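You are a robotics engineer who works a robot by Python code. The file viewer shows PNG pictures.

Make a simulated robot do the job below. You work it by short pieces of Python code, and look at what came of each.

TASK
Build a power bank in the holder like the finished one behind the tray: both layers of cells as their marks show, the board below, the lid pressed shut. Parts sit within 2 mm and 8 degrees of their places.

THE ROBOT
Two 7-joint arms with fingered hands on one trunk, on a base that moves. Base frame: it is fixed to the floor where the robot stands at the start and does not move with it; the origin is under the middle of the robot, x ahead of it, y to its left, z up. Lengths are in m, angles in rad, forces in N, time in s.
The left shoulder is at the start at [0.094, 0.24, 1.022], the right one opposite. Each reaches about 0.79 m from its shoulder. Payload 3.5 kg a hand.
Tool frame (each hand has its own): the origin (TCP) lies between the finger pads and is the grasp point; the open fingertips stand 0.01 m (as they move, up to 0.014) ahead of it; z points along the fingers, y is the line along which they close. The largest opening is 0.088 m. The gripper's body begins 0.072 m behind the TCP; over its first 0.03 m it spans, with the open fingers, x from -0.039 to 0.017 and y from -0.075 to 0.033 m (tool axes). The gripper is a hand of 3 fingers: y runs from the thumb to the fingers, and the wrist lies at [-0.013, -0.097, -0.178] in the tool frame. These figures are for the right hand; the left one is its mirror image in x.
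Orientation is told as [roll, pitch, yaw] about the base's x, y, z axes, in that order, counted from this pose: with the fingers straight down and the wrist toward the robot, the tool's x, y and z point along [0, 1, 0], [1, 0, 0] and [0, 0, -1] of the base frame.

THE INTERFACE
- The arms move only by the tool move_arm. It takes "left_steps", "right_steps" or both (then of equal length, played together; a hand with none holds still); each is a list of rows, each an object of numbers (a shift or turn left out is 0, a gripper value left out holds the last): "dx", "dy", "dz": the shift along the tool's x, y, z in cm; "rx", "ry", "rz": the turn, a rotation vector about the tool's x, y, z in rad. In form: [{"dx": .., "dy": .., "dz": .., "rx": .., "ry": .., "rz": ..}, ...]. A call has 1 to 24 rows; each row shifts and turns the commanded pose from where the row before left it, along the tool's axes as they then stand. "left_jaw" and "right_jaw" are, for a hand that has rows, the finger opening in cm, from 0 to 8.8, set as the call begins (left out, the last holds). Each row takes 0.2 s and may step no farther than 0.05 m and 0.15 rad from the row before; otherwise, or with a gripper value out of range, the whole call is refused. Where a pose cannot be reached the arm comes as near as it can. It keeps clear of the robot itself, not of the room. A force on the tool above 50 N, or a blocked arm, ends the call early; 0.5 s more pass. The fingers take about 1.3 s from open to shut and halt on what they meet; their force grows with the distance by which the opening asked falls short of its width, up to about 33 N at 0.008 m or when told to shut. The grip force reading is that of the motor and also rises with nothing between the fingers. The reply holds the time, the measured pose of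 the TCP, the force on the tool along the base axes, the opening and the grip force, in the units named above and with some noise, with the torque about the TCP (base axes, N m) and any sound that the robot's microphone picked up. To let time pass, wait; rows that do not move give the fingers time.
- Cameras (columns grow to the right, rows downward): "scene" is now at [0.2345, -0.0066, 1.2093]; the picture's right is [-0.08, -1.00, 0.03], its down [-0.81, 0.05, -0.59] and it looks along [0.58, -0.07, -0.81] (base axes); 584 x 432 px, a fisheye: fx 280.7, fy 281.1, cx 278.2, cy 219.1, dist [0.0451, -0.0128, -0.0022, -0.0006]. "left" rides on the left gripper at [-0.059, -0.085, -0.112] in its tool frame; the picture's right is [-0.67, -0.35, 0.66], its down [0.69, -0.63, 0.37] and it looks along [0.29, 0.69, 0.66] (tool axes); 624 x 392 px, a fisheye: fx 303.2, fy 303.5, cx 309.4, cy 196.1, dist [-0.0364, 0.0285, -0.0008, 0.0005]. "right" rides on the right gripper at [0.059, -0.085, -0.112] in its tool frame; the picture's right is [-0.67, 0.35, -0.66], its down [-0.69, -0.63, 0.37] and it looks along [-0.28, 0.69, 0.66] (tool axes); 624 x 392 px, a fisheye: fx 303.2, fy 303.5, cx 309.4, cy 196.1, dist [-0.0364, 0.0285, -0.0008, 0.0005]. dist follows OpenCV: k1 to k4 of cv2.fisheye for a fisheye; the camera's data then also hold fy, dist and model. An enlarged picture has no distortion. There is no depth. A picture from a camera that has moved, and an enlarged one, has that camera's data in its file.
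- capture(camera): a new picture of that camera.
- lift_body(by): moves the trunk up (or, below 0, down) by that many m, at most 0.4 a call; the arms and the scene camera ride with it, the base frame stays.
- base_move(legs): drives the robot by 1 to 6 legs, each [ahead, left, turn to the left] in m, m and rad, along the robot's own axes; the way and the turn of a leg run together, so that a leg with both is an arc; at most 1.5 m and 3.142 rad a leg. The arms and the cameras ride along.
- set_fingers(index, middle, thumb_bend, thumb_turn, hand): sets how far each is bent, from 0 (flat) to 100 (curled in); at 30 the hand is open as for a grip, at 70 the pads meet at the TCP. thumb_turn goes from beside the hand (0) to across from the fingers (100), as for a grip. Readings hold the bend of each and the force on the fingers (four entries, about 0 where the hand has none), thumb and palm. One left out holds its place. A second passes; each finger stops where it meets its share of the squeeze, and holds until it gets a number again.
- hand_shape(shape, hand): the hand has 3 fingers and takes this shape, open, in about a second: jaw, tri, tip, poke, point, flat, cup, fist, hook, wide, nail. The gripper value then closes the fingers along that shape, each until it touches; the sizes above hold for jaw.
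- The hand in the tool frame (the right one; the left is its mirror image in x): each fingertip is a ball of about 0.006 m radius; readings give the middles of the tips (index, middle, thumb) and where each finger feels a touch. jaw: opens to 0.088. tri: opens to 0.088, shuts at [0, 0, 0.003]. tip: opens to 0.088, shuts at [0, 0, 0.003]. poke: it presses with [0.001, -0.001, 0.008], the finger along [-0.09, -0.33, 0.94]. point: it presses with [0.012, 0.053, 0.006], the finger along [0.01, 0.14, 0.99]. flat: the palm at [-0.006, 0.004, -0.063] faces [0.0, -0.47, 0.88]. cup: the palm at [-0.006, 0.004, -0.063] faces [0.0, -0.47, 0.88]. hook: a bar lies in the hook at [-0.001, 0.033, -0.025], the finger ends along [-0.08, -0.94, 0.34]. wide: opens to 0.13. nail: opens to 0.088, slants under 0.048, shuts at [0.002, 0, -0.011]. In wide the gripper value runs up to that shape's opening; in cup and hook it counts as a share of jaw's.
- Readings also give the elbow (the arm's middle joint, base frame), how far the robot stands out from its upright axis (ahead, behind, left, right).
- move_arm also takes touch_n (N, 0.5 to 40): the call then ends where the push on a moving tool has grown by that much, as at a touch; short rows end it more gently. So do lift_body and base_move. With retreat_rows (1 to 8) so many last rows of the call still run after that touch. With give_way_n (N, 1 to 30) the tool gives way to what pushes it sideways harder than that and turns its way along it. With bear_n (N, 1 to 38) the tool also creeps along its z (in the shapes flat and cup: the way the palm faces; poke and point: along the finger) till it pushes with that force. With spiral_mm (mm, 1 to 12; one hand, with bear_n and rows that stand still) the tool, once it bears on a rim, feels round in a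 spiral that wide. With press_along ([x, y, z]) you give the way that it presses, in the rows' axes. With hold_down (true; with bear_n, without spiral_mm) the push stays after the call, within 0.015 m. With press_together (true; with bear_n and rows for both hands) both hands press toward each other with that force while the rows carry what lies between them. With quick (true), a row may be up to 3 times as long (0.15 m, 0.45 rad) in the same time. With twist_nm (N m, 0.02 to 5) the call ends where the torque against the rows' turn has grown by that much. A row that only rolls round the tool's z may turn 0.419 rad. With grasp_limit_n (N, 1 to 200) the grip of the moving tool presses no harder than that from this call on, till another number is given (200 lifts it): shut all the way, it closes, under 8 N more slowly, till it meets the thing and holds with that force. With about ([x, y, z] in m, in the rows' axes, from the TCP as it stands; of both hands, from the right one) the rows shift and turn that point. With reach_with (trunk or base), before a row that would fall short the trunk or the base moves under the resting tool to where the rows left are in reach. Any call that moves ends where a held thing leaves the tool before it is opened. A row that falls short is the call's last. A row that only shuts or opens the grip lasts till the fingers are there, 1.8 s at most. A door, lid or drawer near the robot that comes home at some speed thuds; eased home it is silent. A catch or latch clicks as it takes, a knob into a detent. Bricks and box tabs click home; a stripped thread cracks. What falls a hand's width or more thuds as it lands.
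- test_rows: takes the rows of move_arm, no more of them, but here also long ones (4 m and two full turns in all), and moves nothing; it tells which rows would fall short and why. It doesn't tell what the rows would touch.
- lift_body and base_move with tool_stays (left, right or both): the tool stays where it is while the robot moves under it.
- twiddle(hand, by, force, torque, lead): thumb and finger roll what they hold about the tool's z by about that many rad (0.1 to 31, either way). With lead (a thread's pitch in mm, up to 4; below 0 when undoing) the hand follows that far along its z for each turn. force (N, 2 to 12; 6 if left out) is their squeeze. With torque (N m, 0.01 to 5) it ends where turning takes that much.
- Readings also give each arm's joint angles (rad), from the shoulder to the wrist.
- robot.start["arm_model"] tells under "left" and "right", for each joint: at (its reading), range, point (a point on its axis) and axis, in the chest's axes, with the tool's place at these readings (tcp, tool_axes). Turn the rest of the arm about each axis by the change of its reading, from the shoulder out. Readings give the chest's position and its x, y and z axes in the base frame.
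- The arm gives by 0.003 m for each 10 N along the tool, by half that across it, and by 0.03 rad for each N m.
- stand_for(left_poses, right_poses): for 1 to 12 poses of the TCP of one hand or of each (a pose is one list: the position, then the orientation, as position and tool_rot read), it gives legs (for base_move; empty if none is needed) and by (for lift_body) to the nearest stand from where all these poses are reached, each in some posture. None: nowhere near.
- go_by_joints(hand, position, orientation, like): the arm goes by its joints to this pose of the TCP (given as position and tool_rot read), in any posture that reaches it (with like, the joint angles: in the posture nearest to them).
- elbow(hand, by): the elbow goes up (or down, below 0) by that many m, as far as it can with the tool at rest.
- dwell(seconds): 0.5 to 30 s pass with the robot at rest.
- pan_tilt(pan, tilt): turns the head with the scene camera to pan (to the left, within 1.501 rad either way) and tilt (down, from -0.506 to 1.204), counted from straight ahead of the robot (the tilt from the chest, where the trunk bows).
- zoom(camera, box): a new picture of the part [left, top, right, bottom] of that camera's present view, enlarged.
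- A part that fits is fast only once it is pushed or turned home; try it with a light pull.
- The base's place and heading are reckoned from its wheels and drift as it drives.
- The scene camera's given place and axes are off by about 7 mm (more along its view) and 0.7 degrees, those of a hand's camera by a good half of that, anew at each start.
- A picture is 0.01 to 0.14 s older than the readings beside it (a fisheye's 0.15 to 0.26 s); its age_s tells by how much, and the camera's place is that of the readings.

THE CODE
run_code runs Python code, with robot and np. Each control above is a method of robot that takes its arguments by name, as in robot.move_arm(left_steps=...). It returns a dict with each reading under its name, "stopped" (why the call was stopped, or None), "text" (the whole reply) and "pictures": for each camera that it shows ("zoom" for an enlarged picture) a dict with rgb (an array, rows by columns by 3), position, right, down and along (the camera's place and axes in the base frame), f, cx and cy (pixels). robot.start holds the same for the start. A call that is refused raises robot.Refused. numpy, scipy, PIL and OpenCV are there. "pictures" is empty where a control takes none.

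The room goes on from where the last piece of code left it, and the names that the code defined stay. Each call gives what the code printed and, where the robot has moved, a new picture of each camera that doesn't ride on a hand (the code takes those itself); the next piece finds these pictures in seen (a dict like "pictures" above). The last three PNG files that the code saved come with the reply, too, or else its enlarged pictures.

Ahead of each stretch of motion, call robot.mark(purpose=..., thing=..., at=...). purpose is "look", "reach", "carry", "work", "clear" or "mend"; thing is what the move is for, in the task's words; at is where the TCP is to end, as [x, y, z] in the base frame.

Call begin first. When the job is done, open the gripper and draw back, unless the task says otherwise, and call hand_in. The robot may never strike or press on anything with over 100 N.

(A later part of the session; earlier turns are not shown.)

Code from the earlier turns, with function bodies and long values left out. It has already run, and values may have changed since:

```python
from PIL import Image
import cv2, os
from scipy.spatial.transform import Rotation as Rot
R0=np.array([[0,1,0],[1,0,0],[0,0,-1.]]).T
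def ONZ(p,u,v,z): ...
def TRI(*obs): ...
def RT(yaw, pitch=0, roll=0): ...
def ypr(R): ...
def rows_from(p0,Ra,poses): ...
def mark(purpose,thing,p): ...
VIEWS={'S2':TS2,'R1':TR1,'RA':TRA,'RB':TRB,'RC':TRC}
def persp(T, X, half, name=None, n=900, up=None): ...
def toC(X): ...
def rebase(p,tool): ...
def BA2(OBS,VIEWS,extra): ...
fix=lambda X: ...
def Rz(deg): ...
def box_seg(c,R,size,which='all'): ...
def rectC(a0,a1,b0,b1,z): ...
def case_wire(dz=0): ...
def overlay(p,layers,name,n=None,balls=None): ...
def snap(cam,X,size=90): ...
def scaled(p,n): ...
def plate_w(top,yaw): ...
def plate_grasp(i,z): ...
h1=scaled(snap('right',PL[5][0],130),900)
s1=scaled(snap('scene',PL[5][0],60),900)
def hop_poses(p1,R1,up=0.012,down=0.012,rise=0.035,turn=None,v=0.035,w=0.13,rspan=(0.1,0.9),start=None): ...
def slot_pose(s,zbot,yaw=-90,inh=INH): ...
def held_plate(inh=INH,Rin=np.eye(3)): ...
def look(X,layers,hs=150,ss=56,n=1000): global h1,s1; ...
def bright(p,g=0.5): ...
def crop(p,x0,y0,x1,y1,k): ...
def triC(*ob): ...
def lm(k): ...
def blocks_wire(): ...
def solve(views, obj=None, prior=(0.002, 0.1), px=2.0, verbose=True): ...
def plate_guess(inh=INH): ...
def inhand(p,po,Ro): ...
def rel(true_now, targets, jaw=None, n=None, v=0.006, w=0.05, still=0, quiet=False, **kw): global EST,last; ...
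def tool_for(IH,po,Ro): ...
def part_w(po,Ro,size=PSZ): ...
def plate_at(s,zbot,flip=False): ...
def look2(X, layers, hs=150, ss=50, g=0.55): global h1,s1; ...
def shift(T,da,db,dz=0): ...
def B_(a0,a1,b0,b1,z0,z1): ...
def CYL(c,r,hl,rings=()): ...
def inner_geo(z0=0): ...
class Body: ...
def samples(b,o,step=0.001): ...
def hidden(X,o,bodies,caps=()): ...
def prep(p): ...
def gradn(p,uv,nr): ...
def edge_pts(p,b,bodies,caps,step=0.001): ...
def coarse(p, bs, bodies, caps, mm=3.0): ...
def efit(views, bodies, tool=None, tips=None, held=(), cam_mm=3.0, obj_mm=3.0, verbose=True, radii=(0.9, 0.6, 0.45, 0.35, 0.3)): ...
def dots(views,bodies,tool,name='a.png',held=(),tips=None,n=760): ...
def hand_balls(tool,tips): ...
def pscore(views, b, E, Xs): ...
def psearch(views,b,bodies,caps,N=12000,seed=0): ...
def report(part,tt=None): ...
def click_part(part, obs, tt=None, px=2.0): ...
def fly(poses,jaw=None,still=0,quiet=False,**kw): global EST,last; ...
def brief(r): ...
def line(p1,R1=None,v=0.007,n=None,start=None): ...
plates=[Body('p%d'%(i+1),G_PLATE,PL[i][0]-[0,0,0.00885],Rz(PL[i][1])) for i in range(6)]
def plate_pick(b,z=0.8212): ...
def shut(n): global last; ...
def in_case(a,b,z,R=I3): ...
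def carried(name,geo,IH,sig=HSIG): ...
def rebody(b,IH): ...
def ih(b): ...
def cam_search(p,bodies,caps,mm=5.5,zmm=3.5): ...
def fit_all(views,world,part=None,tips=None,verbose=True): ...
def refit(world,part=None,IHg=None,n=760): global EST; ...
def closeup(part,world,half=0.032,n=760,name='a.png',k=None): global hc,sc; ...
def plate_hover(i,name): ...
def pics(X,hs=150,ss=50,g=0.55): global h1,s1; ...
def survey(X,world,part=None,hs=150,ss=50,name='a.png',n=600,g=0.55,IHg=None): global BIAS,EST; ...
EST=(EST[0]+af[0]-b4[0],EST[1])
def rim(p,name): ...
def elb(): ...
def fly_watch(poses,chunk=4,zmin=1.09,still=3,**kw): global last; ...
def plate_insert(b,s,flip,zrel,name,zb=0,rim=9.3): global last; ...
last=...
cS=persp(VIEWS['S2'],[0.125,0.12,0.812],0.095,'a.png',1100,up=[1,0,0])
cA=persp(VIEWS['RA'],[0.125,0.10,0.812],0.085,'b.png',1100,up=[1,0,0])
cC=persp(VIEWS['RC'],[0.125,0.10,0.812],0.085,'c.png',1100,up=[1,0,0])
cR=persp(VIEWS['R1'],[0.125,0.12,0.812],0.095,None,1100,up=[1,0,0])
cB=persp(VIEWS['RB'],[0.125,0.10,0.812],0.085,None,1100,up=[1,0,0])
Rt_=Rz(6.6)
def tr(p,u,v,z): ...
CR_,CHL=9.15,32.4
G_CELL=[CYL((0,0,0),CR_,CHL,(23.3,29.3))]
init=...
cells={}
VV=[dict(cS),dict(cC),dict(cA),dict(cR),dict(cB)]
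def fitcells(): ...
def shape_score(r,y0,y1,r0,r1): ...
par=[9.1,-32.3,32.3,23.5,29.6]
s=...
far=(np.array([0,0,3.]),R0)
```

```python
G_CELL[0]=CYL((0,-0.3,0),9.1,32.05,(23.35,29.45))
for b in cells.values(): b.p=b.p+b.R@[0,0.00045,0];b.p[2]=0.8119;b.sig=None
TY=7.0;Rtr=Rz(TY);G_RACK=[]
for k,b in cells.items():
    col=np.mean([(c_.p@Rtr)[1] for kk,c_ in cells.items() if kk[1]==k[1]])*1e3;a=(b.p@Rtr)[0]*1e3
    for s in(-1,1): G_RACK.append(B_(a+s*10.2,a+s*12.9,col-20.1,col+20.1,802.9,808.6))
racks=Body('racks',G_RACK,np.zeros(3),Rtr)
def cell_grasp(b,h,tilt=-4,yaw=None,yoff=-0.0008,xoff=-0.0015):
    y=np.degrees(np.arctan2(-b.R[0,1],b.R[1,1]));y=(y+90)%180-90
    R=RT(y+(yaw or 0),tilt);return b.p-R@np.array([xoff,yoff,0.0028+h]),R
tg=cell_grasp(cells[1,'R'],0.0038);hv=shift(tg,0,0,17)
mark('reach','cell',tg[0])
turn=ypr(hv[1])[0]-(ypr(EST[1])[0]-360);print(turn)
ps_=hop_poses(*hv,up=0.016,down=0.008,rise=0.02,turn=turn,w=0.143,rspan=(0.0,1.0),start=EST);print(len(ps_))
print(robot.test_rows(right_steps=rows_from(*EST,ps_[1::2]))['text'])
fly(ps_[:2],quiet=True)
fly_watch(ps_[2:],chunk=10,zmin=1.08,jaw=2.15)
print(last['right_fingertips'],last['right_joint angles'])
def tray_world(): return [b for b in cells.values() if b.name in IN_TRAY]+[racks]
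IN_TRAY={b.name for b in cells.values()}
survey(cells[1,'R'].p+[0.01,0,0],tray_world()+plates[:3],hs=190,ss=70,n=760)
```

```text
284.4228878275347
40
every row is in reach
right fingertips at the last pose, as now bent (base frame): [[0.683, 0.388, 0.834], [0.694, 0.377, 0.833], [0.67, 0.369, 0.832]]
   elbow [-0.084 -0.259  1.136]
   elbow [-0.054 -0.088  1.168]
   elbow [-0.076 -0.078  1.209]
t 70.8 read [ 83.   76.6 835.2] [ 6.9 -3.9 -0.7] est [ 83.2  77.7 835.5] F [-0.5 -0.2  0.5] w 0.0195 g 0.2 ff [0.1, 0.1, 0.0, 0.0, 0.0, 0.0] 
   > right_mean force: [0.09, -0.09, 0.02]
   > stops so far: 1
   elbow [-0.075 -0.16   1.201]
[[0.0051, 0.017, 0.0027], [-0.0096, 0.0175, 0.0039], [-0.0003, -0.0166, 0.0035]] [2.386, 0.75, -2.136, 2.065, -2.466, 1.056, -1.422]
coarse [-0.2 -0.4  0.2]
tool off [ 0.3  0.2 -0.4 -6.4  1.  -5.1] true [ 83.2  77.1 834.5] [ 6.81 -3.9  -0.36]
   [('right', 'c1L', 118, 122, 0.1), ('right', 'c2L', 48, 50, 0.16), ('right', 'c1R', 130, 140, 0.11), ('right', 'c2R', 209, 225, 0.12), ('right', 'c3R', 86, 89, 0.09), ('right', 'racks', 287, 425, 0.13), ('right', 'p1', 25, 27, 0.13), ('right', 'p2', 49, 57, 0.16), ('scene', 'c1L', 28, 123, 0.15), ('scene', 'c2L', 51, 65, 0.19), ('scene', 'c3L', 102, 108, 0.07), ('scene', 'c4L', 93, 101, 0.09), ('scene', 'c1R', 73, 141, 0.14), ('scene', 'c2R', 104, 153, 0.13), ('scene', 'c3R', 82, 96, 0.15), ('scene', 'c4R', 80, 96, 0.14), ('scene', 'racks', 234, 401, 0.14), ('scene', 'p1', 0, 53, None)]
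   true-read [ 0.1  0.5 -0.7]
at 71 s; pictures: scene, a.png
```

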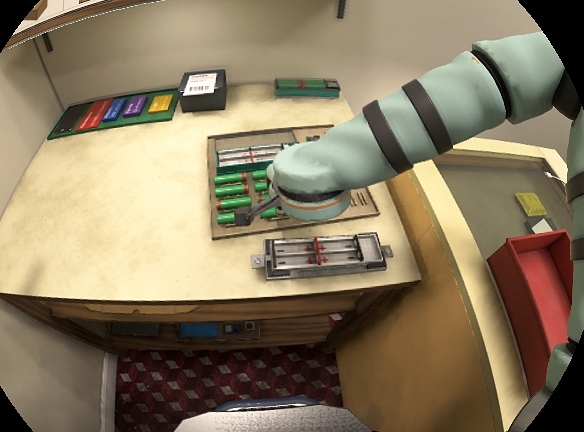

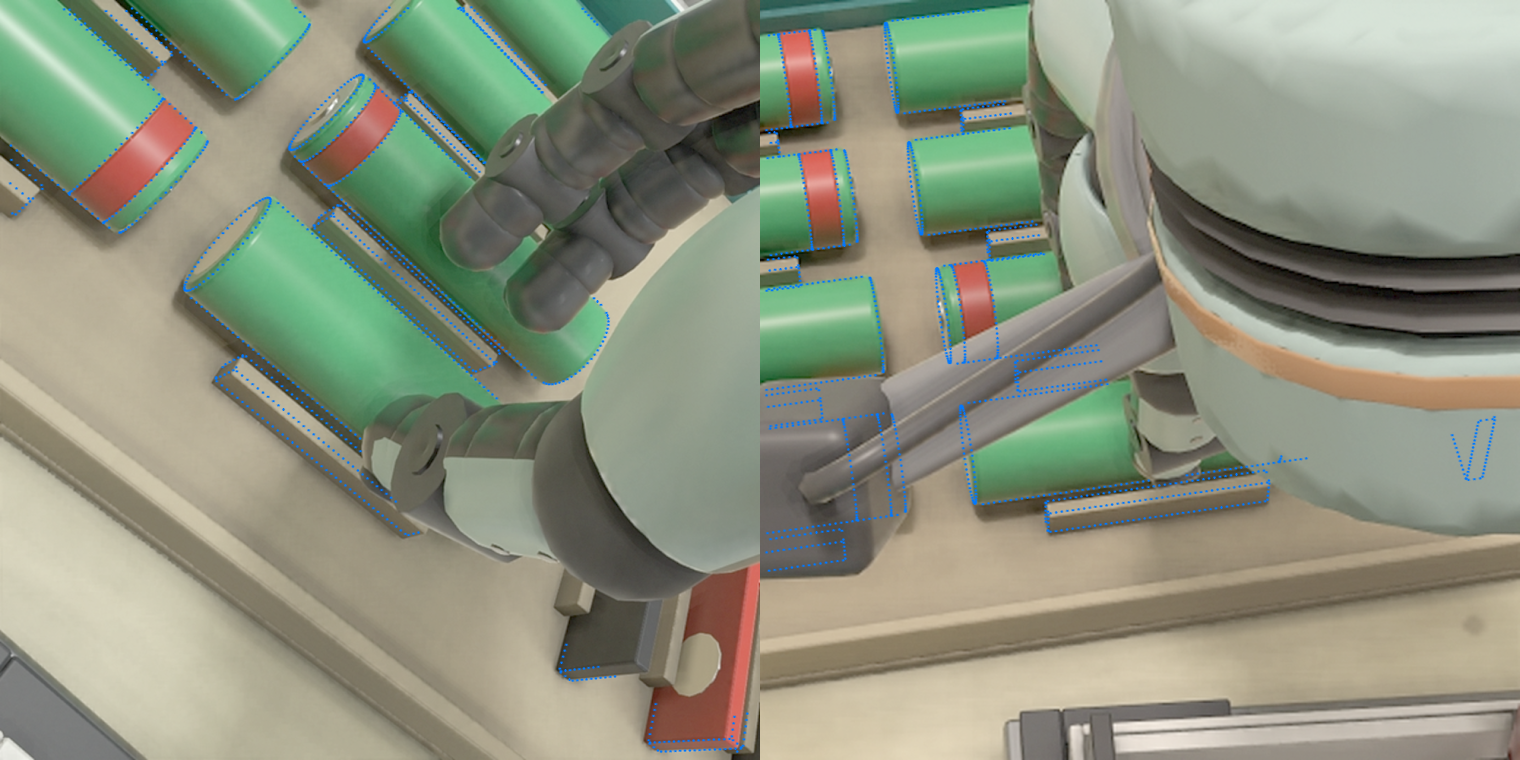

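```python
racks.use=False
def cell_pick(b,h=0.0041,tilt=-4,yoff=0.0011,yaw=None,n=10):
    tg=cell_grasp(b,h,tilt,yaw,yoff)
    t1=(np.r_[tg[0][:2],EST[0][2]-0.005],tg[1])
    fly(line(*t1,n=1)+line(*tg,v=0.005,start=t1),touch_n=2.5)
    return tg
tg=cell_pick(cells[1,'R'])
if not last['stopped']: shut(10)
survey(cells[1,'R'].p+[0.01,0,0],tray_world()+plates[:3],hs=190,ss=70,n=760)
print(EST[1].T@(cells[1,'R'].p-EST[0])*1e3)
```

```text
t 72.2 read [ 81.8  78.5 819.5] [ 7.4 -4.  -0.2] est [ 81.3  77.5 818.7] F [-0.1 -0.   0.7] w 0.0195 g 0.1 ff [0.0, 0.7, 0.0, 0.0, 0.0, 0.0] 
   > right_touch: [-, [-0.01, 0.0312, 0.0005], -]
   > stops so far: 1
t 73.1 read [ 81.9  78.3 819.5] [ 7.4 -4.  -0.2] est [ 81.3  77.5 818.7] F [-0.4  0.1 -0.3] w 0.0127 g 10.0 ff [4.2, 3.2, 0.1, 0.0, 7.8, 0.0] 
   > right_mean force: [0.3, 0.03, 0.61]
   > right_touch: [[0.0053, 0.0084, 0.0043], [-0.0087, 0.0089, 0.0058], [-0.0012, -0.0079, 0.0046]]
   > stops so far: 1
   tips [[0.0052, 0.0118, 0.002], [-0.0092, 0.0119, 0.0027], [-0.0001, -0.0125, 0.0018]]
coarse [-2.  -0.3  1.6]
tool off [ 0.7 -0.1 -0.5  0.2  2.5  2.8] true [ 80.3  77.8 819.7] [ 7.24 -3.86  0.03]
   [('right', 'c1L', 106, 110, 0.08), ('right', 'c2L', 38, 41, 0.08), ('right', 'c1R', 81, 117, 0.12), ('right', 'c2R', 141, 171, 0.12), ('right', 'c3R', 50, 53, 0.11), ('scene', 'c1L', 79, 123, 0.08), ('scene', 'c2L', 64, 65, 0.19), ('scene', 'c3L', 102, 108, 0.08), ('scene', 'c4L', 94, 101, 0.1), ('scene', 'c1R', 34, 98, 0.07), ('scene', 'c2R', 130, 143, 0.13), ('scene', 'c3R', 74, 90, 0.13), ('scene', 'c4R', 87, 98, 0.11)]
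   true-read [-1.6 -0.6  0.2]
[-1.8824  1.9294  7.9313]
at 73 s; pictures: scene, a.png
```

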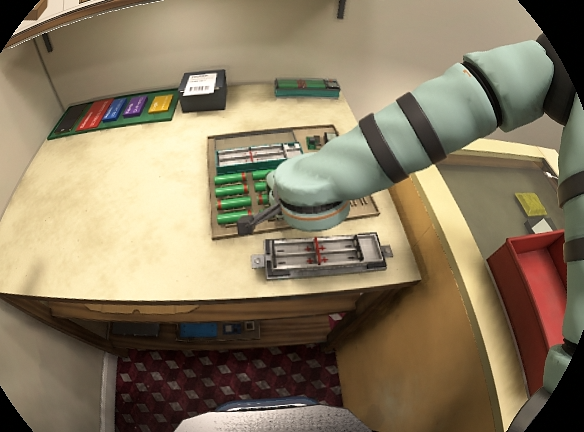

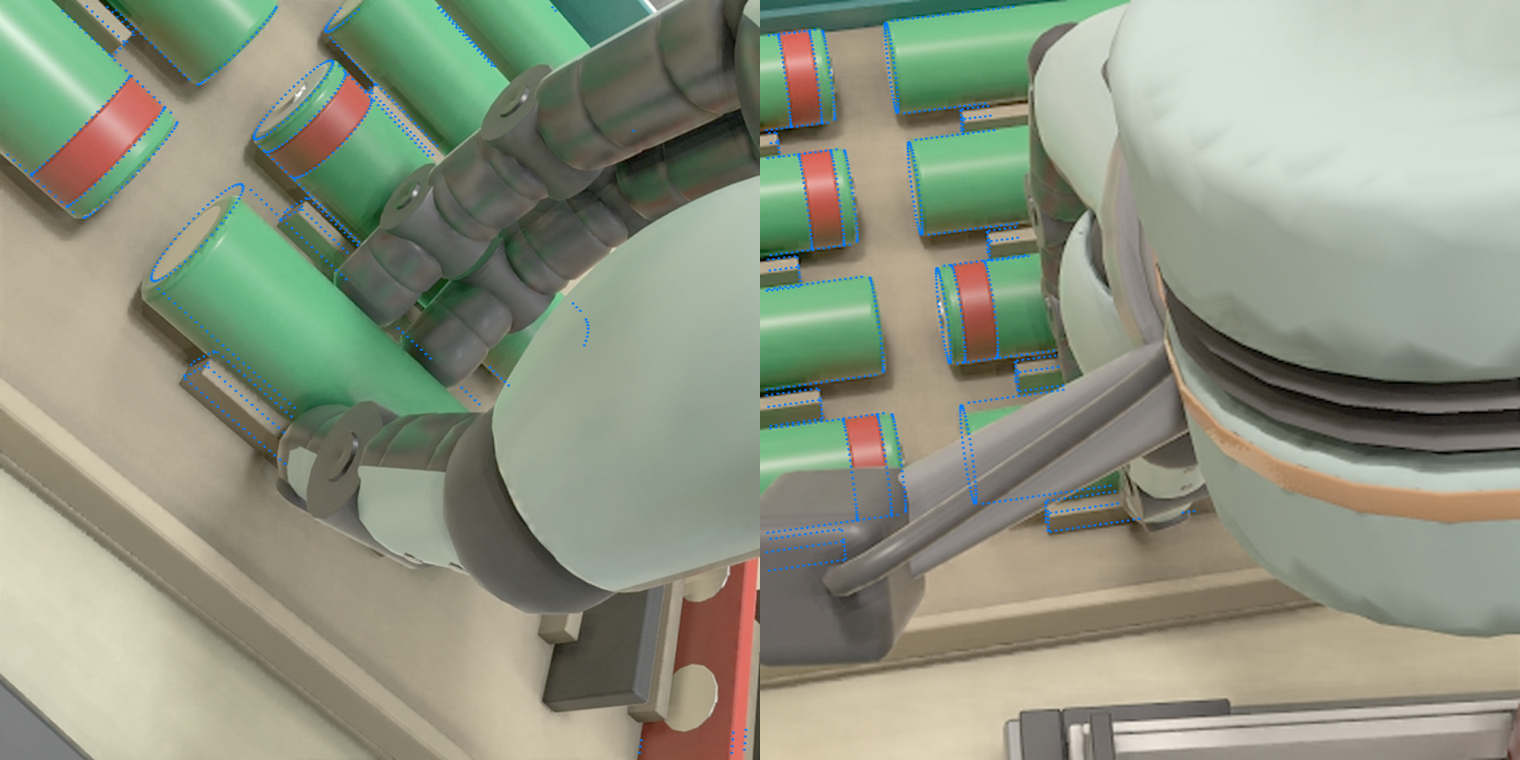

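```python
cb=cells[1,'R'];IN_TRAY.discard(cb.name)
CELLSIG=[.0015,.0015,.0015,.05,1e-4,.04]
IHC=(np.array([-0.0019,0.0,0.0079]),EST[1].T@cb.R)
BAY={'L':35.1,'R':-35.4};CH={'N':-11.3,'F':11.0}
mark('carry','cell',in_case(CH['N'],BAY['L'],18)[0])
fly(line(*shift(EST,0,0,14),v=0.007),still=3);print(last['right_fingertips'])
cb.sig=CELLSIG;cb.half=0.042
survey(EST[0]+[0.005,0,-0.01],tray_world()+plates[:3],cb,hs=190,ss=70,n=300,IHg=IHC,name='c.png')
```

```text
t 74.6 read [ 82.1  77.1 833.5] [ 7.4 -4.  -0.2] est [ 80.3  77.8 833.7] F [ 0.9 -0.  -0.7] w 0.0116 g 9.9 ff [4.1, 3.1, 0.0, 0.0, 7.2, 0.1] 
   > right_mean force: [-0.02, -0.11, -0.31]
   > right_touch: [[0.0057, 0.0083, 0.0044], [-0.0091, 0.0078, 0.0043], [-0.0007, -0.0084, 0.004]]
   > stops so far: 1
[[0.0052, 0.0118, 0.002], [-0.0091, 0.0122, 0.0051], [0.0002, -0.011, 0.0018]]
coarse [ 0.7 -0.1 -0.5]
tool off [-0.  -0.  -0.1 -1.3 -1.1  0.1] true [ 81.5  77.2 832.8] [ 7.24 -3.91 -0.05]
   [('right', 'c1L', 113, 116, 0.1), ('right', 'c2L', 44, 46, 0.07), ('right', 'c2R', 119, 146, 0.08), ('right', 'c3R', 78, 85, 0.09), ('right', 'p1', 38, 39, 0.1), ('right', 'p2', 58, 69, 0.17), ('scene', 'c1L', 18, 123, 0.23), ('scene', 'c2L', 62, 64, 0.18), ('scene', 'c3L', 101, 108, 0.09), ('scene', 'c4L', 94, 100, 0.11), ('scene', 'c2R', 127, 151, 0.1), ('scene', 'c3R', 78, 96, 0.15), ('scene', 'c4R', 84, 95, 0.15), ('scene', 'p1', 0, 31, None)]
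   scores [1.58, 1.58, 1.58] 1.58
   c1R [ 92.14  55.4  824.32] rpy [   1.49   -0.08 -177.43] in hand [-1.41 -0.41  8.46]
   true-read [-0.6  0.1 -0.7]
at 75 s; pictures: scene, c.png, b.png
```

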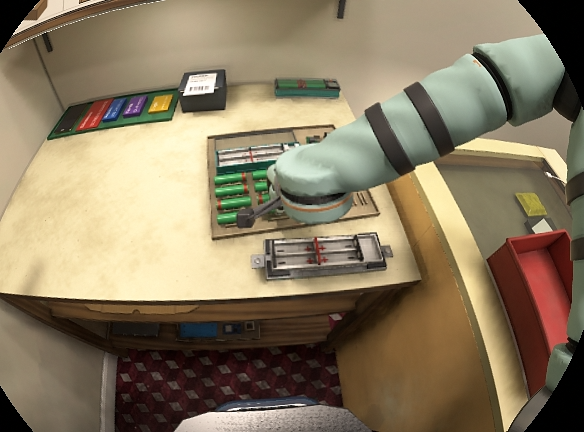

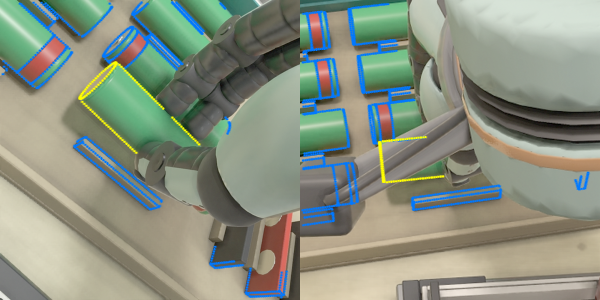

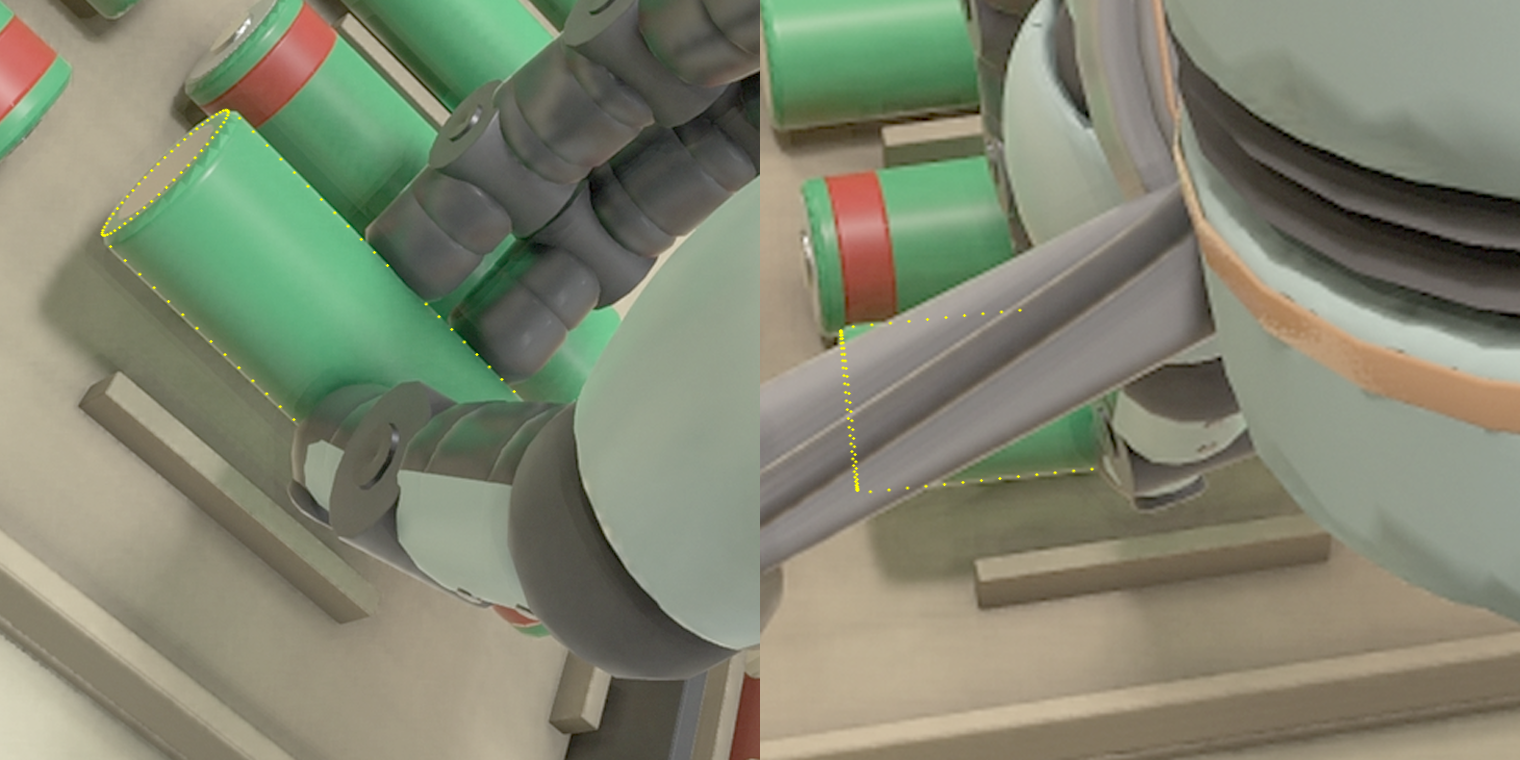

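```python
IHC=ih(cb);hA=h1
last=robot.dwell(seconds=1.0);brief(last);print(last['right_fingertips'])
survey(EST[0]+[0.005,0,-0.01],tray_world()+plates[:3],cb,hs=190,ss=70,n=300,IHg=IHC,name='c.png')
os.remove('c.png');os.remove('b.png')
```

```text
t 75.6 read [ 82.   77.2 833.6] [ 7.4 -4.  -0.2] est [ 81.5  77.2 832.8] F [-0.6 -0.1 -1.1] w 0.0057 g 0.0 ff [0.0, 0.0, 0.0, 0.1, 0.0, 0.1] 
   > right_mean force: [-0.1, 0.27, 0.01]
   > stops so far: 1
[[0.0058, 0.0069, 0.0024], [-0.0089, 0.0059, 0.0025], [0.0006, -0.0028, 0.001]]
coarse [-0.1  0.2  0.2]
tool off [ 0.1 -0.1 -0.3  0.5 -0.6 -0. ] true [ 81.4  77.3 832.8] [ 7.24 -3.95 -0.03]
   [('right', 'c1L', 110, 115, 0.1), ('right', 'c2L', 45, 46, 0.08), ('right', 'c2R', 118, 134, 0.08), ('right', 'c3R', 82, 86, 0.09), ('right', 'p1', 61, 67, 0.13), ('right', 'p2', 64, 88, 0.18), ('scene', 'c1L', 19, 123, 0.16), ('scene', 'c2L', 61, 64, 0.15), ('scene', 'c3L', 101, 108, 0.09), ('scene', 'c4L', 95, 100, 0.09), ('scene', 'c2R', 115, 133, 0.11), ('scene', 'c3R', 77, 95, 0.13), ('scene', 'c4R', 82, 95, 0.14), ('scene', 'p1', 0, 31, None)]
   scores [1.21, 1.24, 1.26] 1.28
   c1R [ 87.81  54.05 819.9 ] rpy [   2.25   -0.09 -176.81] in hand [-2.33 -5.05 12.63]
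   true-read [-0.6  0.1 -0.8]
at 76 s; pictures: scene, 282_zoom.png, 284_zoom.png
```

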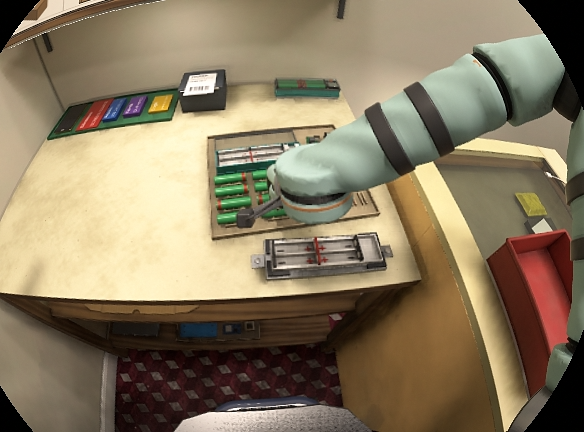

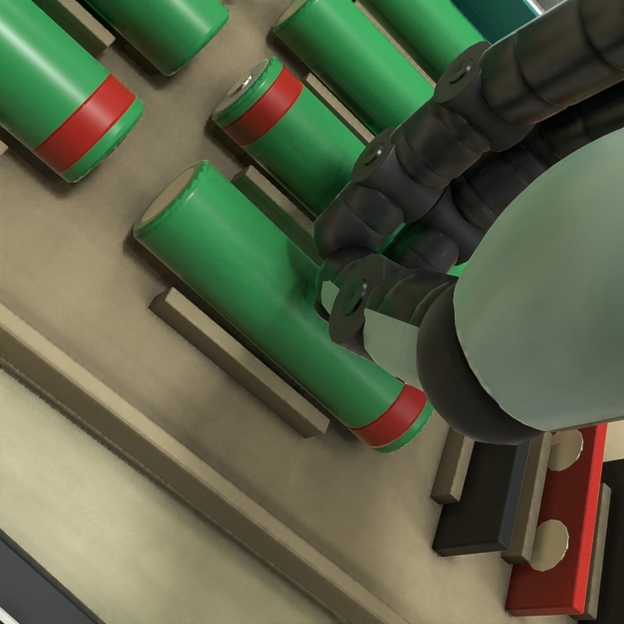

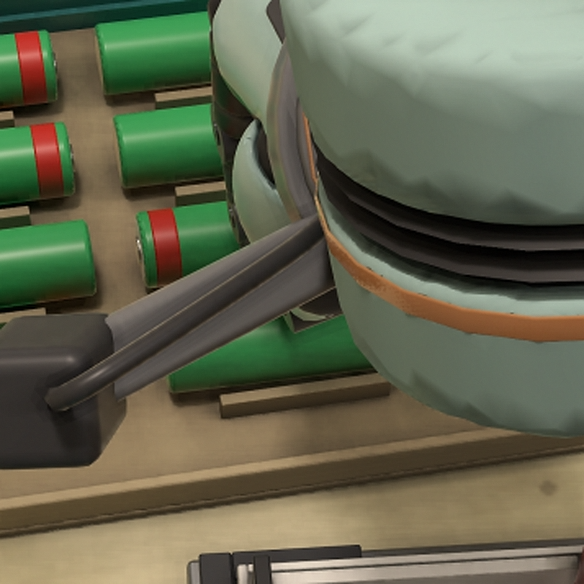

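```python
cb.p=np.array([0.0830,0.0762,0.8119]);cb.R=Rz(187);cb.sig=[.0012,.0012,1e-4,1e-4,1e-4,.02];IN_TRAY.add(cb.name)
EST=fit_all([h1,s1],tray_world()+plates[:3]);cb.sig=None
mark('mend','cell',cell_grasp(cb,0.002)[0])
last=robot.move_arm(right_steps=[dict(dx=0.)],right_jaw=2.1);brief(last);print(last['right_fingertips'])
tg=cell_grasp(cb,0.0018,-3,None,0.0003);print(tg[0])
t1=(np.r_[tg[0][:2],EST[0][2]-0.005],tg[1])
fly(line(*t1,n=1)+line(*tg,v=0.004,start=t1),touch_n=7,still=2);print(last['right_fingertips'])
survey(cb.p+[0.01,0,0],tray_world()+plates[:3],hs=190,ss=70,n=600)
print(EST[1].T@(cb.p-EST[0])*1e3)
```

```text
coarse [-0.1  0.1  0.1]
tool off [ 0.2 -0.2 -0.3 -0.3 -0.3 -0. ] true [ 81.4  77.3 832.9] [ 7.24 -3.92 -0.07]
   [('right', 'c1L', 110, 115, 0.08), ('right', 'c2L', 44, 46, 0.08), ('right', 'c1R', 129, 183, 0.12), ('right', 'c2R', 147, 163, 0.12), ('right', 'c3R', 82, 86, 0.09), ('right', 'p1', 61, 67, 0.11), ('right', 'p2', 61, 89, 0.18), ('scene', 'c1L', 20, 123, 0.15), ('scene', 'c2L', 61, 64, 0.15), ('scene', 'c3L', 101, 108, 0.09), ('scene', 'c4L', 94, 100, 0.09), ('scene', 'c1R', 71, 131, 0.14), ('scene', 'c2R', 124, 148, 0.11), ('scene', 'c3R', 76, 95, 0.13), ('scene', 'c4R', 82, 95, 0.14), ('scene', 'p1', 0, 31, None)]
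   c1R [ 93.23  54.99 811.91] rpy [  -0.      0.   -174.41] sd [0.09 0.08 0.1 ] [0.01 0.01 0.15]
t 76.4 read [ 82.   77.2 833.5] [ 7.4 -4.  -0.2] est [ 81.4  77.3 832.9] F [-0.3  0.1  0.4] w 0.0198 g 0.0 ff [0.2, 0.1, 0.0, 0.0, 0.0, 0.0] 
   > right_mean force: [0.34, 0.15, 0.14]
   > stops so far: 1
[[0.006, 0.0163, 0.0043], [-0.0093, 0.0157, 0.0044], [-0.0002, -0.0164, 0.0018]]
[0.0822 0.0769 0.8165]
t 78.3 read [ 82.8  76.8 819.6] [ 6.4 -3.  -0.2] est [ 82.2  76.9 816.5] F [-2.  -0.6  3.1] w 0.0208 g 0.1 ff [0.0, 3.9, 0.1, 0.0, 0.0, 0.1] 
   > right_mean force: [-0.38, -0.54, 3.35]
   > right_touch: [-, [-0.009, 0.0301, 0.0017], -]
   > stops so far: 1
[[0.006, 0.0163, 0.0043], [-0.0089, 0.0161, 0.0033], [-0.0002, -0.0164, 0.0018]]
coarse [0.3 0.5 0.9]
tool off [-0.2  0.   0.2 -2.1 -2.4 -0.7] true [ 82.3  77.4 818.7] [ 6.4  -3.12 -0.13]
   [('right', 'c1L', 106, 110, 0.08), ('right', 'c2L', 39, 39, 0.14), ('right', 'c1R', 110, 134, 0.12), ('right', 'c2R', 153, 179, 0.12), ('right', 'c3R', 55, 64, 0.12), ('scene', 'c1L', 67, 123, 0.08), ('scene', 'c2L', 63, 65, 0.13), ('scene', 'c3L', 99, 108, 0.07), ('scene', 'c4L', 97, 101, 0.11), ('scene', 'c1R', 41, 99, 0.16), ('scene', 'c2R', 132, 142, 0.13), ('scene', 'c3R', 73, 91, 0.13), ('scene', 'c4R', 86, 99, 0.14)]
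   true-read [-0.5  0.7 -0.9]
[-1.9962  0.072   6.8321]
at 78 s; pictures: scene, a.png
```

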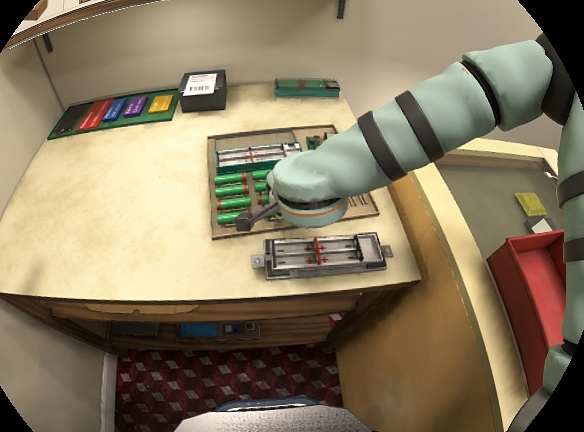

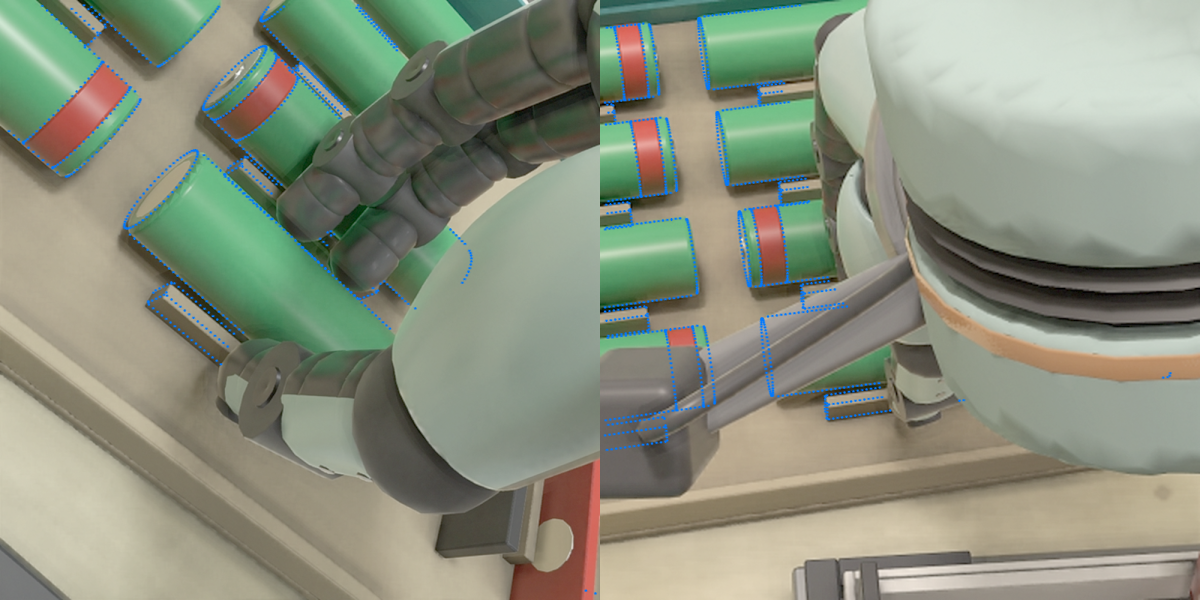

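```python
shut(6)
survey(cb.p+[0.01,0,0],tray_world()+plates[:3],hs=190,ss=70,n=600)
print(EST[1].T@(cb.p-EST[0])*1e3)
```

```text
t 79.2 read [ 83.1  76.8 819.1] [ 6.4 -3.  -0.2] est [ 82.3  77.4 818.7] F [-1.4  0.4  2.3] w 0.0154 g 4.6 ff [3.2, 2.0, 0.1, 0.1, 4.3, 0.1] 
   > right_mean force: [-0.1, -0.41, 3.24]
   > right_touch: [[0.0053, 0.008, 0.0041], [-0.0089, 0.0279, 0.001], [0.0003, -0.0089, 0.004]]
   > stops so far: 1
   tips [[0.005, 0.0126, 0.0024], [-0.009, 0.0119, 0.002], [-0.0003, -0.0131, 0.0029]]
coarse [0.1 0.3 0.6]
tool off [ 0.7 -0.1 -0.4 -3.6  3.3  2. ] true [ 83.1  77.5 818.7] [ 6.53 -2.91 -0.31]
   [('right', 'c1L', 108, 110, 0.09), ('right', 'c2L', 41, 41, 0.09), ('right', 'c1R', 95, 130, 0.11), ('right', 'c2R', 142, 172, 0.07), ('right', 'c3R', 62, 68, 0.13), ('scene', 'c1L', 65, 119, 0.1), ('scene', 'c2L', 57, 61, 0.19), ('scene', 'c3L', 95, 104, 0.09), ('scene', 'c4L', 91, 97, 0.09), ('scene', 'c1R', 37, 99, 0.2), ('scene', 'c2R', 119, 141, 0.13), ('scene', 'c3R', 76, 91, 0.11), ('scene', 'c4R', 89, 99, 0.14)]
   true-read [ 0.   0.7 -0.4]
[-2.0189 -0.7484  6.7785]
at 79 s; pictures: scene, a.png
```

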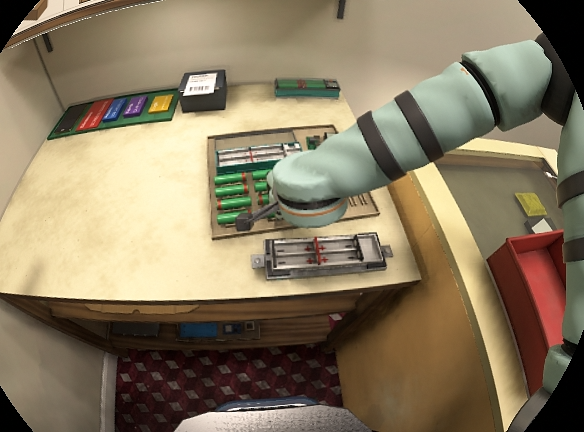

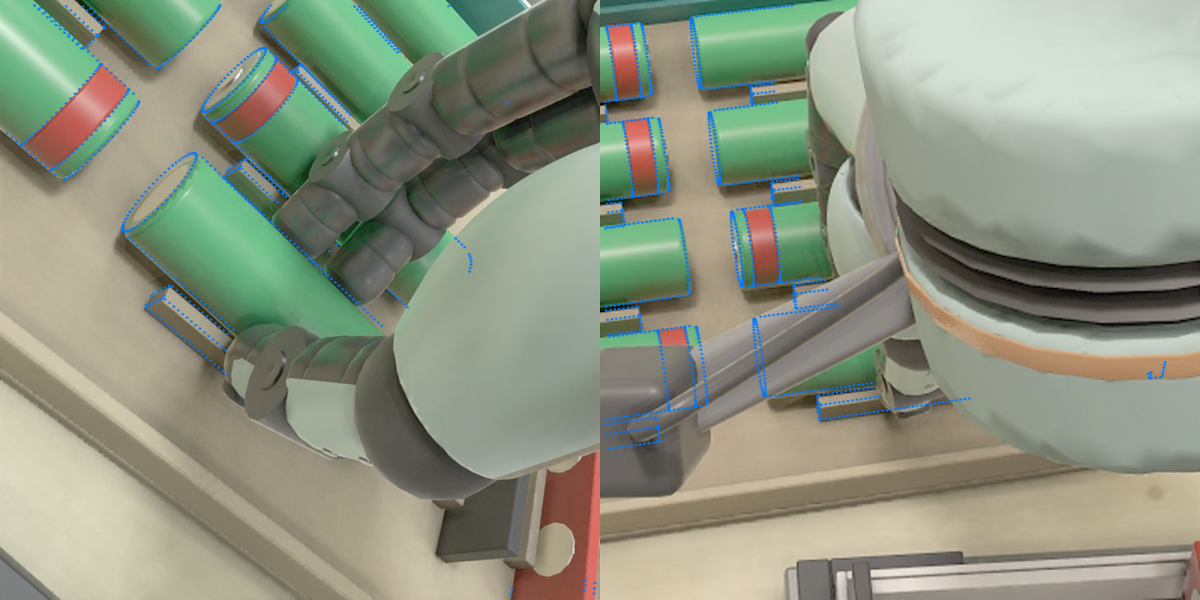

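```python
IN_TRAY.discard(cb.name);IHC=ih(cb);cb.sig=[.0012,.0012,.0012,.04,1e-4,.04]
fly(line(*shift(EST,0,0,7),v=0.004),still=2);print(last['right_fingertips'])
def inhand_only(b,IHg,world=()):
    # the held part's pose in the hand, from the hand camera alone
    p=rebase(bright(scaled(snap('right',EST[0],190),1000),0.55),EST);prep(p);rebody(b,IHg)
    x,s=psearch([p],b,[b],hand_balls(EST,last['right_fingertips']),6000);b.p=b.p+x[:3];b.R=Rot.from_rotvec(x[3:]).as_matrix()@b.R;report(b,EST);return p
q1=inhand_only(cb,IHC)
last=robot.dwell(seconds=1.5);brief(last);print(last['right_fingertips'])
q2=inhand_only(cb,IHC)
Image.fromarray(np.concatenate([q1['rgb'][150:750,100:800],q2['rgb'][150:750,100:800]],1)).save('a.png')
```

```text
t 80.7 read [ 82.6  77.  827.1] [ 6.5 -2.9 -0.1] est [ 83.1  77.5 825.7] F [ 0.7 -0.2  2.1] w 0.0102 g 5.1 ff [1.9, 0.0, 0.0, 0.0, 1.2, 0.0] 
   > right_mean force: [-0.45, -0.06, 1.08]
   > right_touch: [[0.0057, 0.0051, 0.0073], -, [0.0003, -0.0046, 0.0062]]
   > stops so far: 1
[[0.005, 0.0071, 0.003], [-0.0089, 0.0096, 0.0021], [-0.0002, -0.0077, 0.0015]]
   c1R [ 91.48  53.93 815.2 ] rpy [   2.96   -0.31 -175.76] in hand [-2.88 -2.78 10.39]
t 82.2 read [ 82.8  76.9 827.3] [ 6.5 -2.9 -0.1] est [ 83.1  77.5 825.7] F [-0.3 -0.6  2.2] w 0.0102 g 5.3 ff [1.7, 0.2, 0.1, 0.0, 1.7, 0.1] 
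   > right_mean force: [0.35, 0.2, 2.65]
   > right_touch: [[0.0061, 0.0062, 0.0072], -, [0.0, -0.005, 0.0061]]
   > stops so far: 1
[[0.0048, 0.0074, 0.0016], [-0.0092, 0.0086, 0.0022], [-0.0001, -0.0063, 0.0016]]
   c1R [ 91.19  54.01 814.87] rpy [   2.89   -0.3  -175.68] in hand [-2.77 -3.08 10.7 ]
at 82 s; pictures: scene, a.png
```

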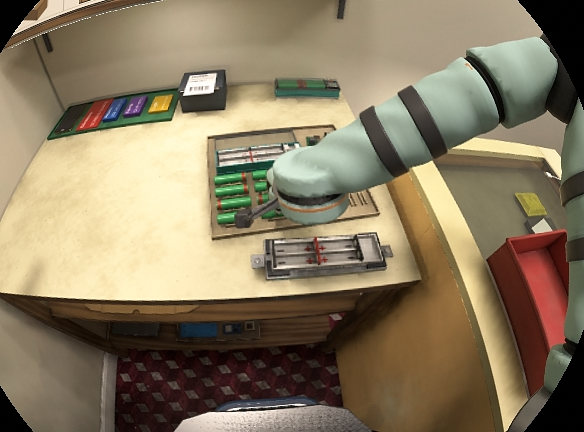

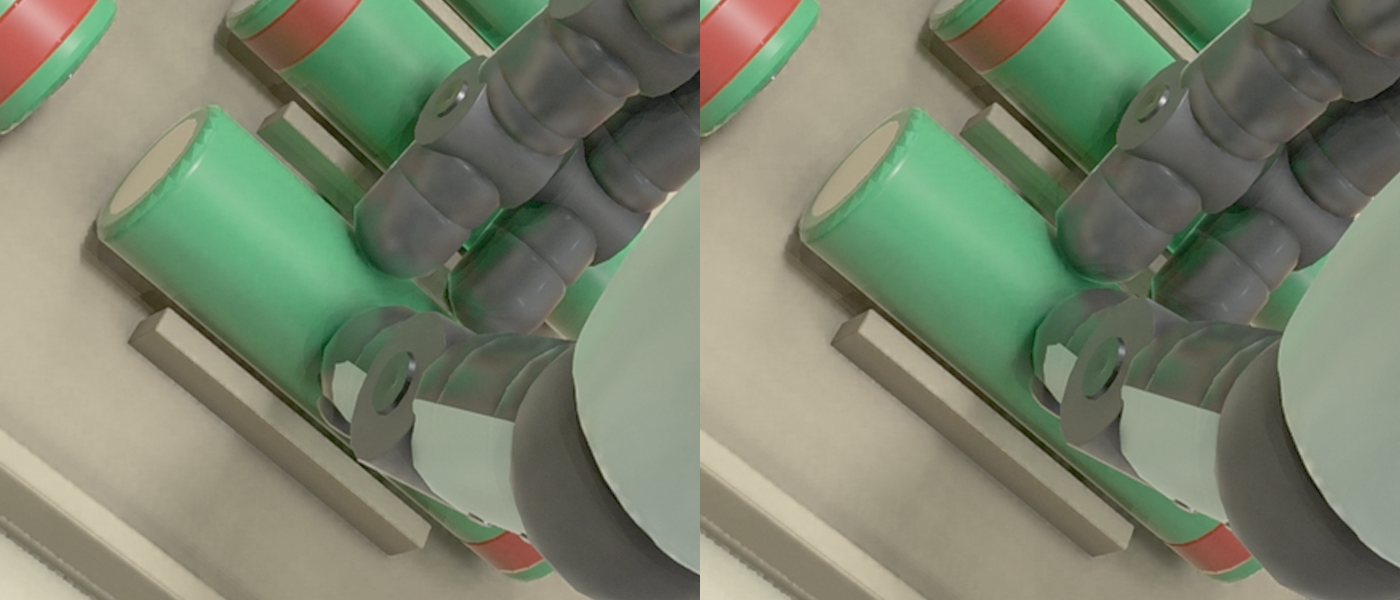

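```python
cb.p=np.array([0.0826,0.0762,0.8119]);cb.R=Rz(187);IN_TRAY.add(cb.name)
mark('mend','cell',cell_grasp(cb,0.002,0)[0])
hv=shift(cell_grasp(cb,0.002,0,None,0,0),0,0,21)
fly(line(*hv,v=0.006),jaw=2.0)
last=robot.hand_shape(shape='tip',hand='right');brief(last);print(last['right_fingertips'],last['right_bend'])
last=robot.move_arm(right_steps=[dict(dx=0.)],right_jaw=2.1);brief(last);print(last['right_fingertips'],last['right_bend'])
cb.sig=[.0012,.0012,1e-4,1e-4,1e-4,.02]
survey(cb.p+[0.01,0,0.01],tray_world()+plates[:3],hs=200,ss=70,n=760);cb.sig=None
```

```text
t 83.4 read [ 81.3  75.8 838. ] [6.8 0.  0.2] est [ 82.6  76.2 837.7] F [ 0.3 -0.3 -0.5] w 0.0199 g 0.0 ff [0.0, 0.0, 0.0, 0.0, 0.0, 0.0] 
   > stops so far: 1
t 84.3 read [ 81.3  75.7 838. ] [6.8 0.  0.1] est [ 82.6  76.2 837.7] F [0.6 0.7 0.8] w 0.0828 g 0.1 ff [0.1, 0.0, 0.0, 0.1, 0.0, 0.1] 
   > stops so far: 1
[[-0.0008, 0.0493, 0.0017], [-0.0068, -0.0028, -0.0368], [0.0001, -0.0495, 0.0017]] [31.0, 91.0, 33.0, 97.0]
t 86.0 read [ 81.3  75.7 837.9] [6.8 0.  0.1] est [ 82.6  76.2 837.7] F [0.5 0.2 0.7] w 0.0228 g 0.1 ff [0.0, 0.0, 0.0, 0.0, 0.0, 0.0] 
   > right_mean force: [0.12, 0.03, 0.01]
   > stops so far: 1
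[[-0.0001, 0.0153, 0.0027], [-0.0073, -0.0027, -0.0404], [0.0, -0.0162, 0.0019]] [61.0, 93.0, 60.0, 100.0]
coarse [-0.2  0.1 -1.2]
tool off [ 0.1  0.1 -0.4 -0.  -1.7 -4.2] true [ 81.7  76.4 836. ] [ 6.76 -0.1  -0.01]
   [('right', 'c1L', 123, 125, 0.09), ('right', 'c2L', 66, 66, 0.1), ('right', 'c3L', 21, 24, 0.07), ('right', 'c1R', 110, 144, 0.13), ('right', 'c2R', 214, 239, 0.16), ('right', 'c3R', 153, 166, 0.11), ('right', 'c4R', 52, 53, 0.24), ('right', 'p2', 47, 48, 0.12), ('scene', 'c1L', 72, 123, 0.12), ('scene', 'c2L', 32, 65, 0.14), ('scene', 'c3L', 102, 108, 0.09), ('scene', 'c4L', 96, 101, 0.07), ('scene', 'c1R', 122, 201, 0.12), ('scene', 'c2R', 57, 163, 0.23), ('scene', 'c3R', 87, 102, 0.11), ('scene', 'c4R', 86, 98, 0.16), ('scene', 'p1', 66, 94, 0.08)]
   c1R [ 92.45  56.02 811.88] rpy [   0.      0.   -173.58] sd [0.09 0.08 0.1 ] [0.01 0.01 0.15]
   true-read [ 0.3  0.7 -1.9]
at 86 s; pictures: scene, a.png
```

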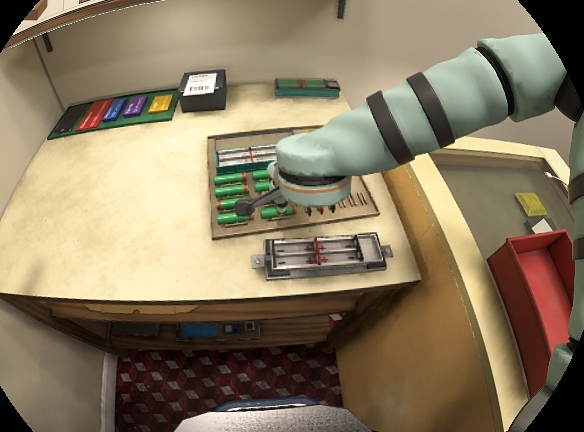

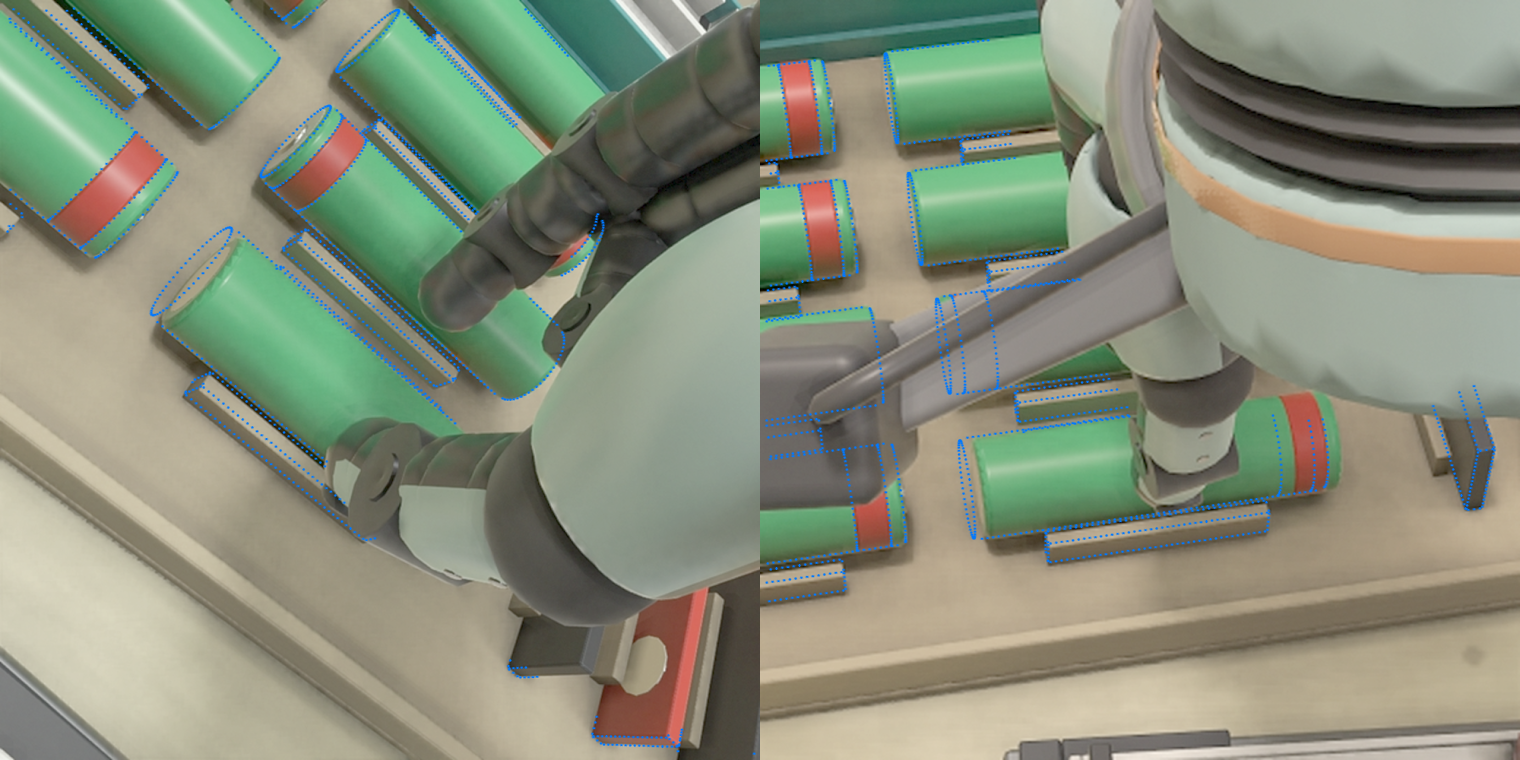

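```python
def refind(b,world,sig=(.002,.002,1e-4,1e-4,1e-4,.02)):
    b.sig=list(sig);x,s=psearch([h1,s1],b,world,hand_balls(EST,last['right_fingertips']),4000);b.p=b.p+x[:3];b.R=Rot.from_rotvec(x[3:]).as_matrix()@b.R;b.sig=None;print('  found',b.name,(b.p*1e3).round(1),round(float(s),2))
refind(cb,tray_world());EST=efit([h1,s1],tray_world()+plates[:3],cam_mm=0.5,verbose=False);refind(cb,tray_world());print(EST[0])
def cell_grasp(b,zc,tilt=0,yoff=-0.0003,xoff=0.0):
    y=np.degrees(np.arctan2(-b.R[0,1],b.R[1,1]));y=(y+90)%180-90
    R=RT(y,tilt);return b.p-R@np.array([xoff,yoff,zc]),R
tg=cell_grasp(cb,0.003)
t1=(np.r_[tg[0][:2],EST[0][2]-0.005],tg[1])
fly(line(*t1,n=1)+line(*tg,v=0.004,start=t1),touch_n=4,still=2);print(last['right_fingertips'])
survey(cb.p+[0.01,0,0],tray_world()+plates[:3],hs=190,ss=70,n=600)
print(EST[1].T@(cb.p-EST[0])*1e3)
```

```text
found c1R [ 82.3  74.1 811.9] 2.11
  found c1R [ 82.2  74.2 811.9] 2.13
[0.0817 0.0764 0.8358]
t 88.1 read [ 83.5  73.3 817.7] [ 8.  -0.1  0. ] est [ 82.5  74.2 814.9] F [-0.6  1.3  2.9] w 0.02 g 0.1 ff [3.6, 0.1, 0.1, 0.0, 0.0, 0.1] 
   > right_mean force: [-0.25, -0.33, 2.48]
   > right_touch: [[0.0025, 0.0185, 0.0073], -, -]
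   > stops so far: 1
[[0.0002, 0.0164, 0.0043], [-0.0064, -0.0032, -0.0392], [0.0001, -0.017, 0.0022]]
coarse [-0.5 -0.6 -0.1]
tool off [ 0.3 -0.  -0.5 -1.1 -3.6 -1.7] true [ 82.7  73.4 815.1] [ 7.66 -0.2  -0.09]
   [('right', 'c1L', 99, 103, 0.09), ('right', 'c2L', 21, 26, 0.03), ('right', 'c1R', 134, 137, 0.13), ('right', 'c2R', 170, 206, 0.12), ('right', 'c3R', 53, 69, 0.08), ('scene', 'c1L', 15, 119, 0.08), ('scene', 'c2L', 58, 61, 0.15), ('scene', 'c3L', 99, 104, 0.07), ('scene', 'c4L', 90, 96, 0.08), ('scene', 'c1R', 56, 110, 0.11), ('scene', 'c2R', 141, 157, 0.11), ('scene', 'c3R', 81, 96, 0.13), ('scene', 'c4R', 72, 85, 0.14), ('scene', 'p1', 0, 26, None)]
   true-read [-0.7  0.1 -2.6]
[ 0.819  -0.4143  3.1851]
at 88 s; pictures: scene, a.png
```

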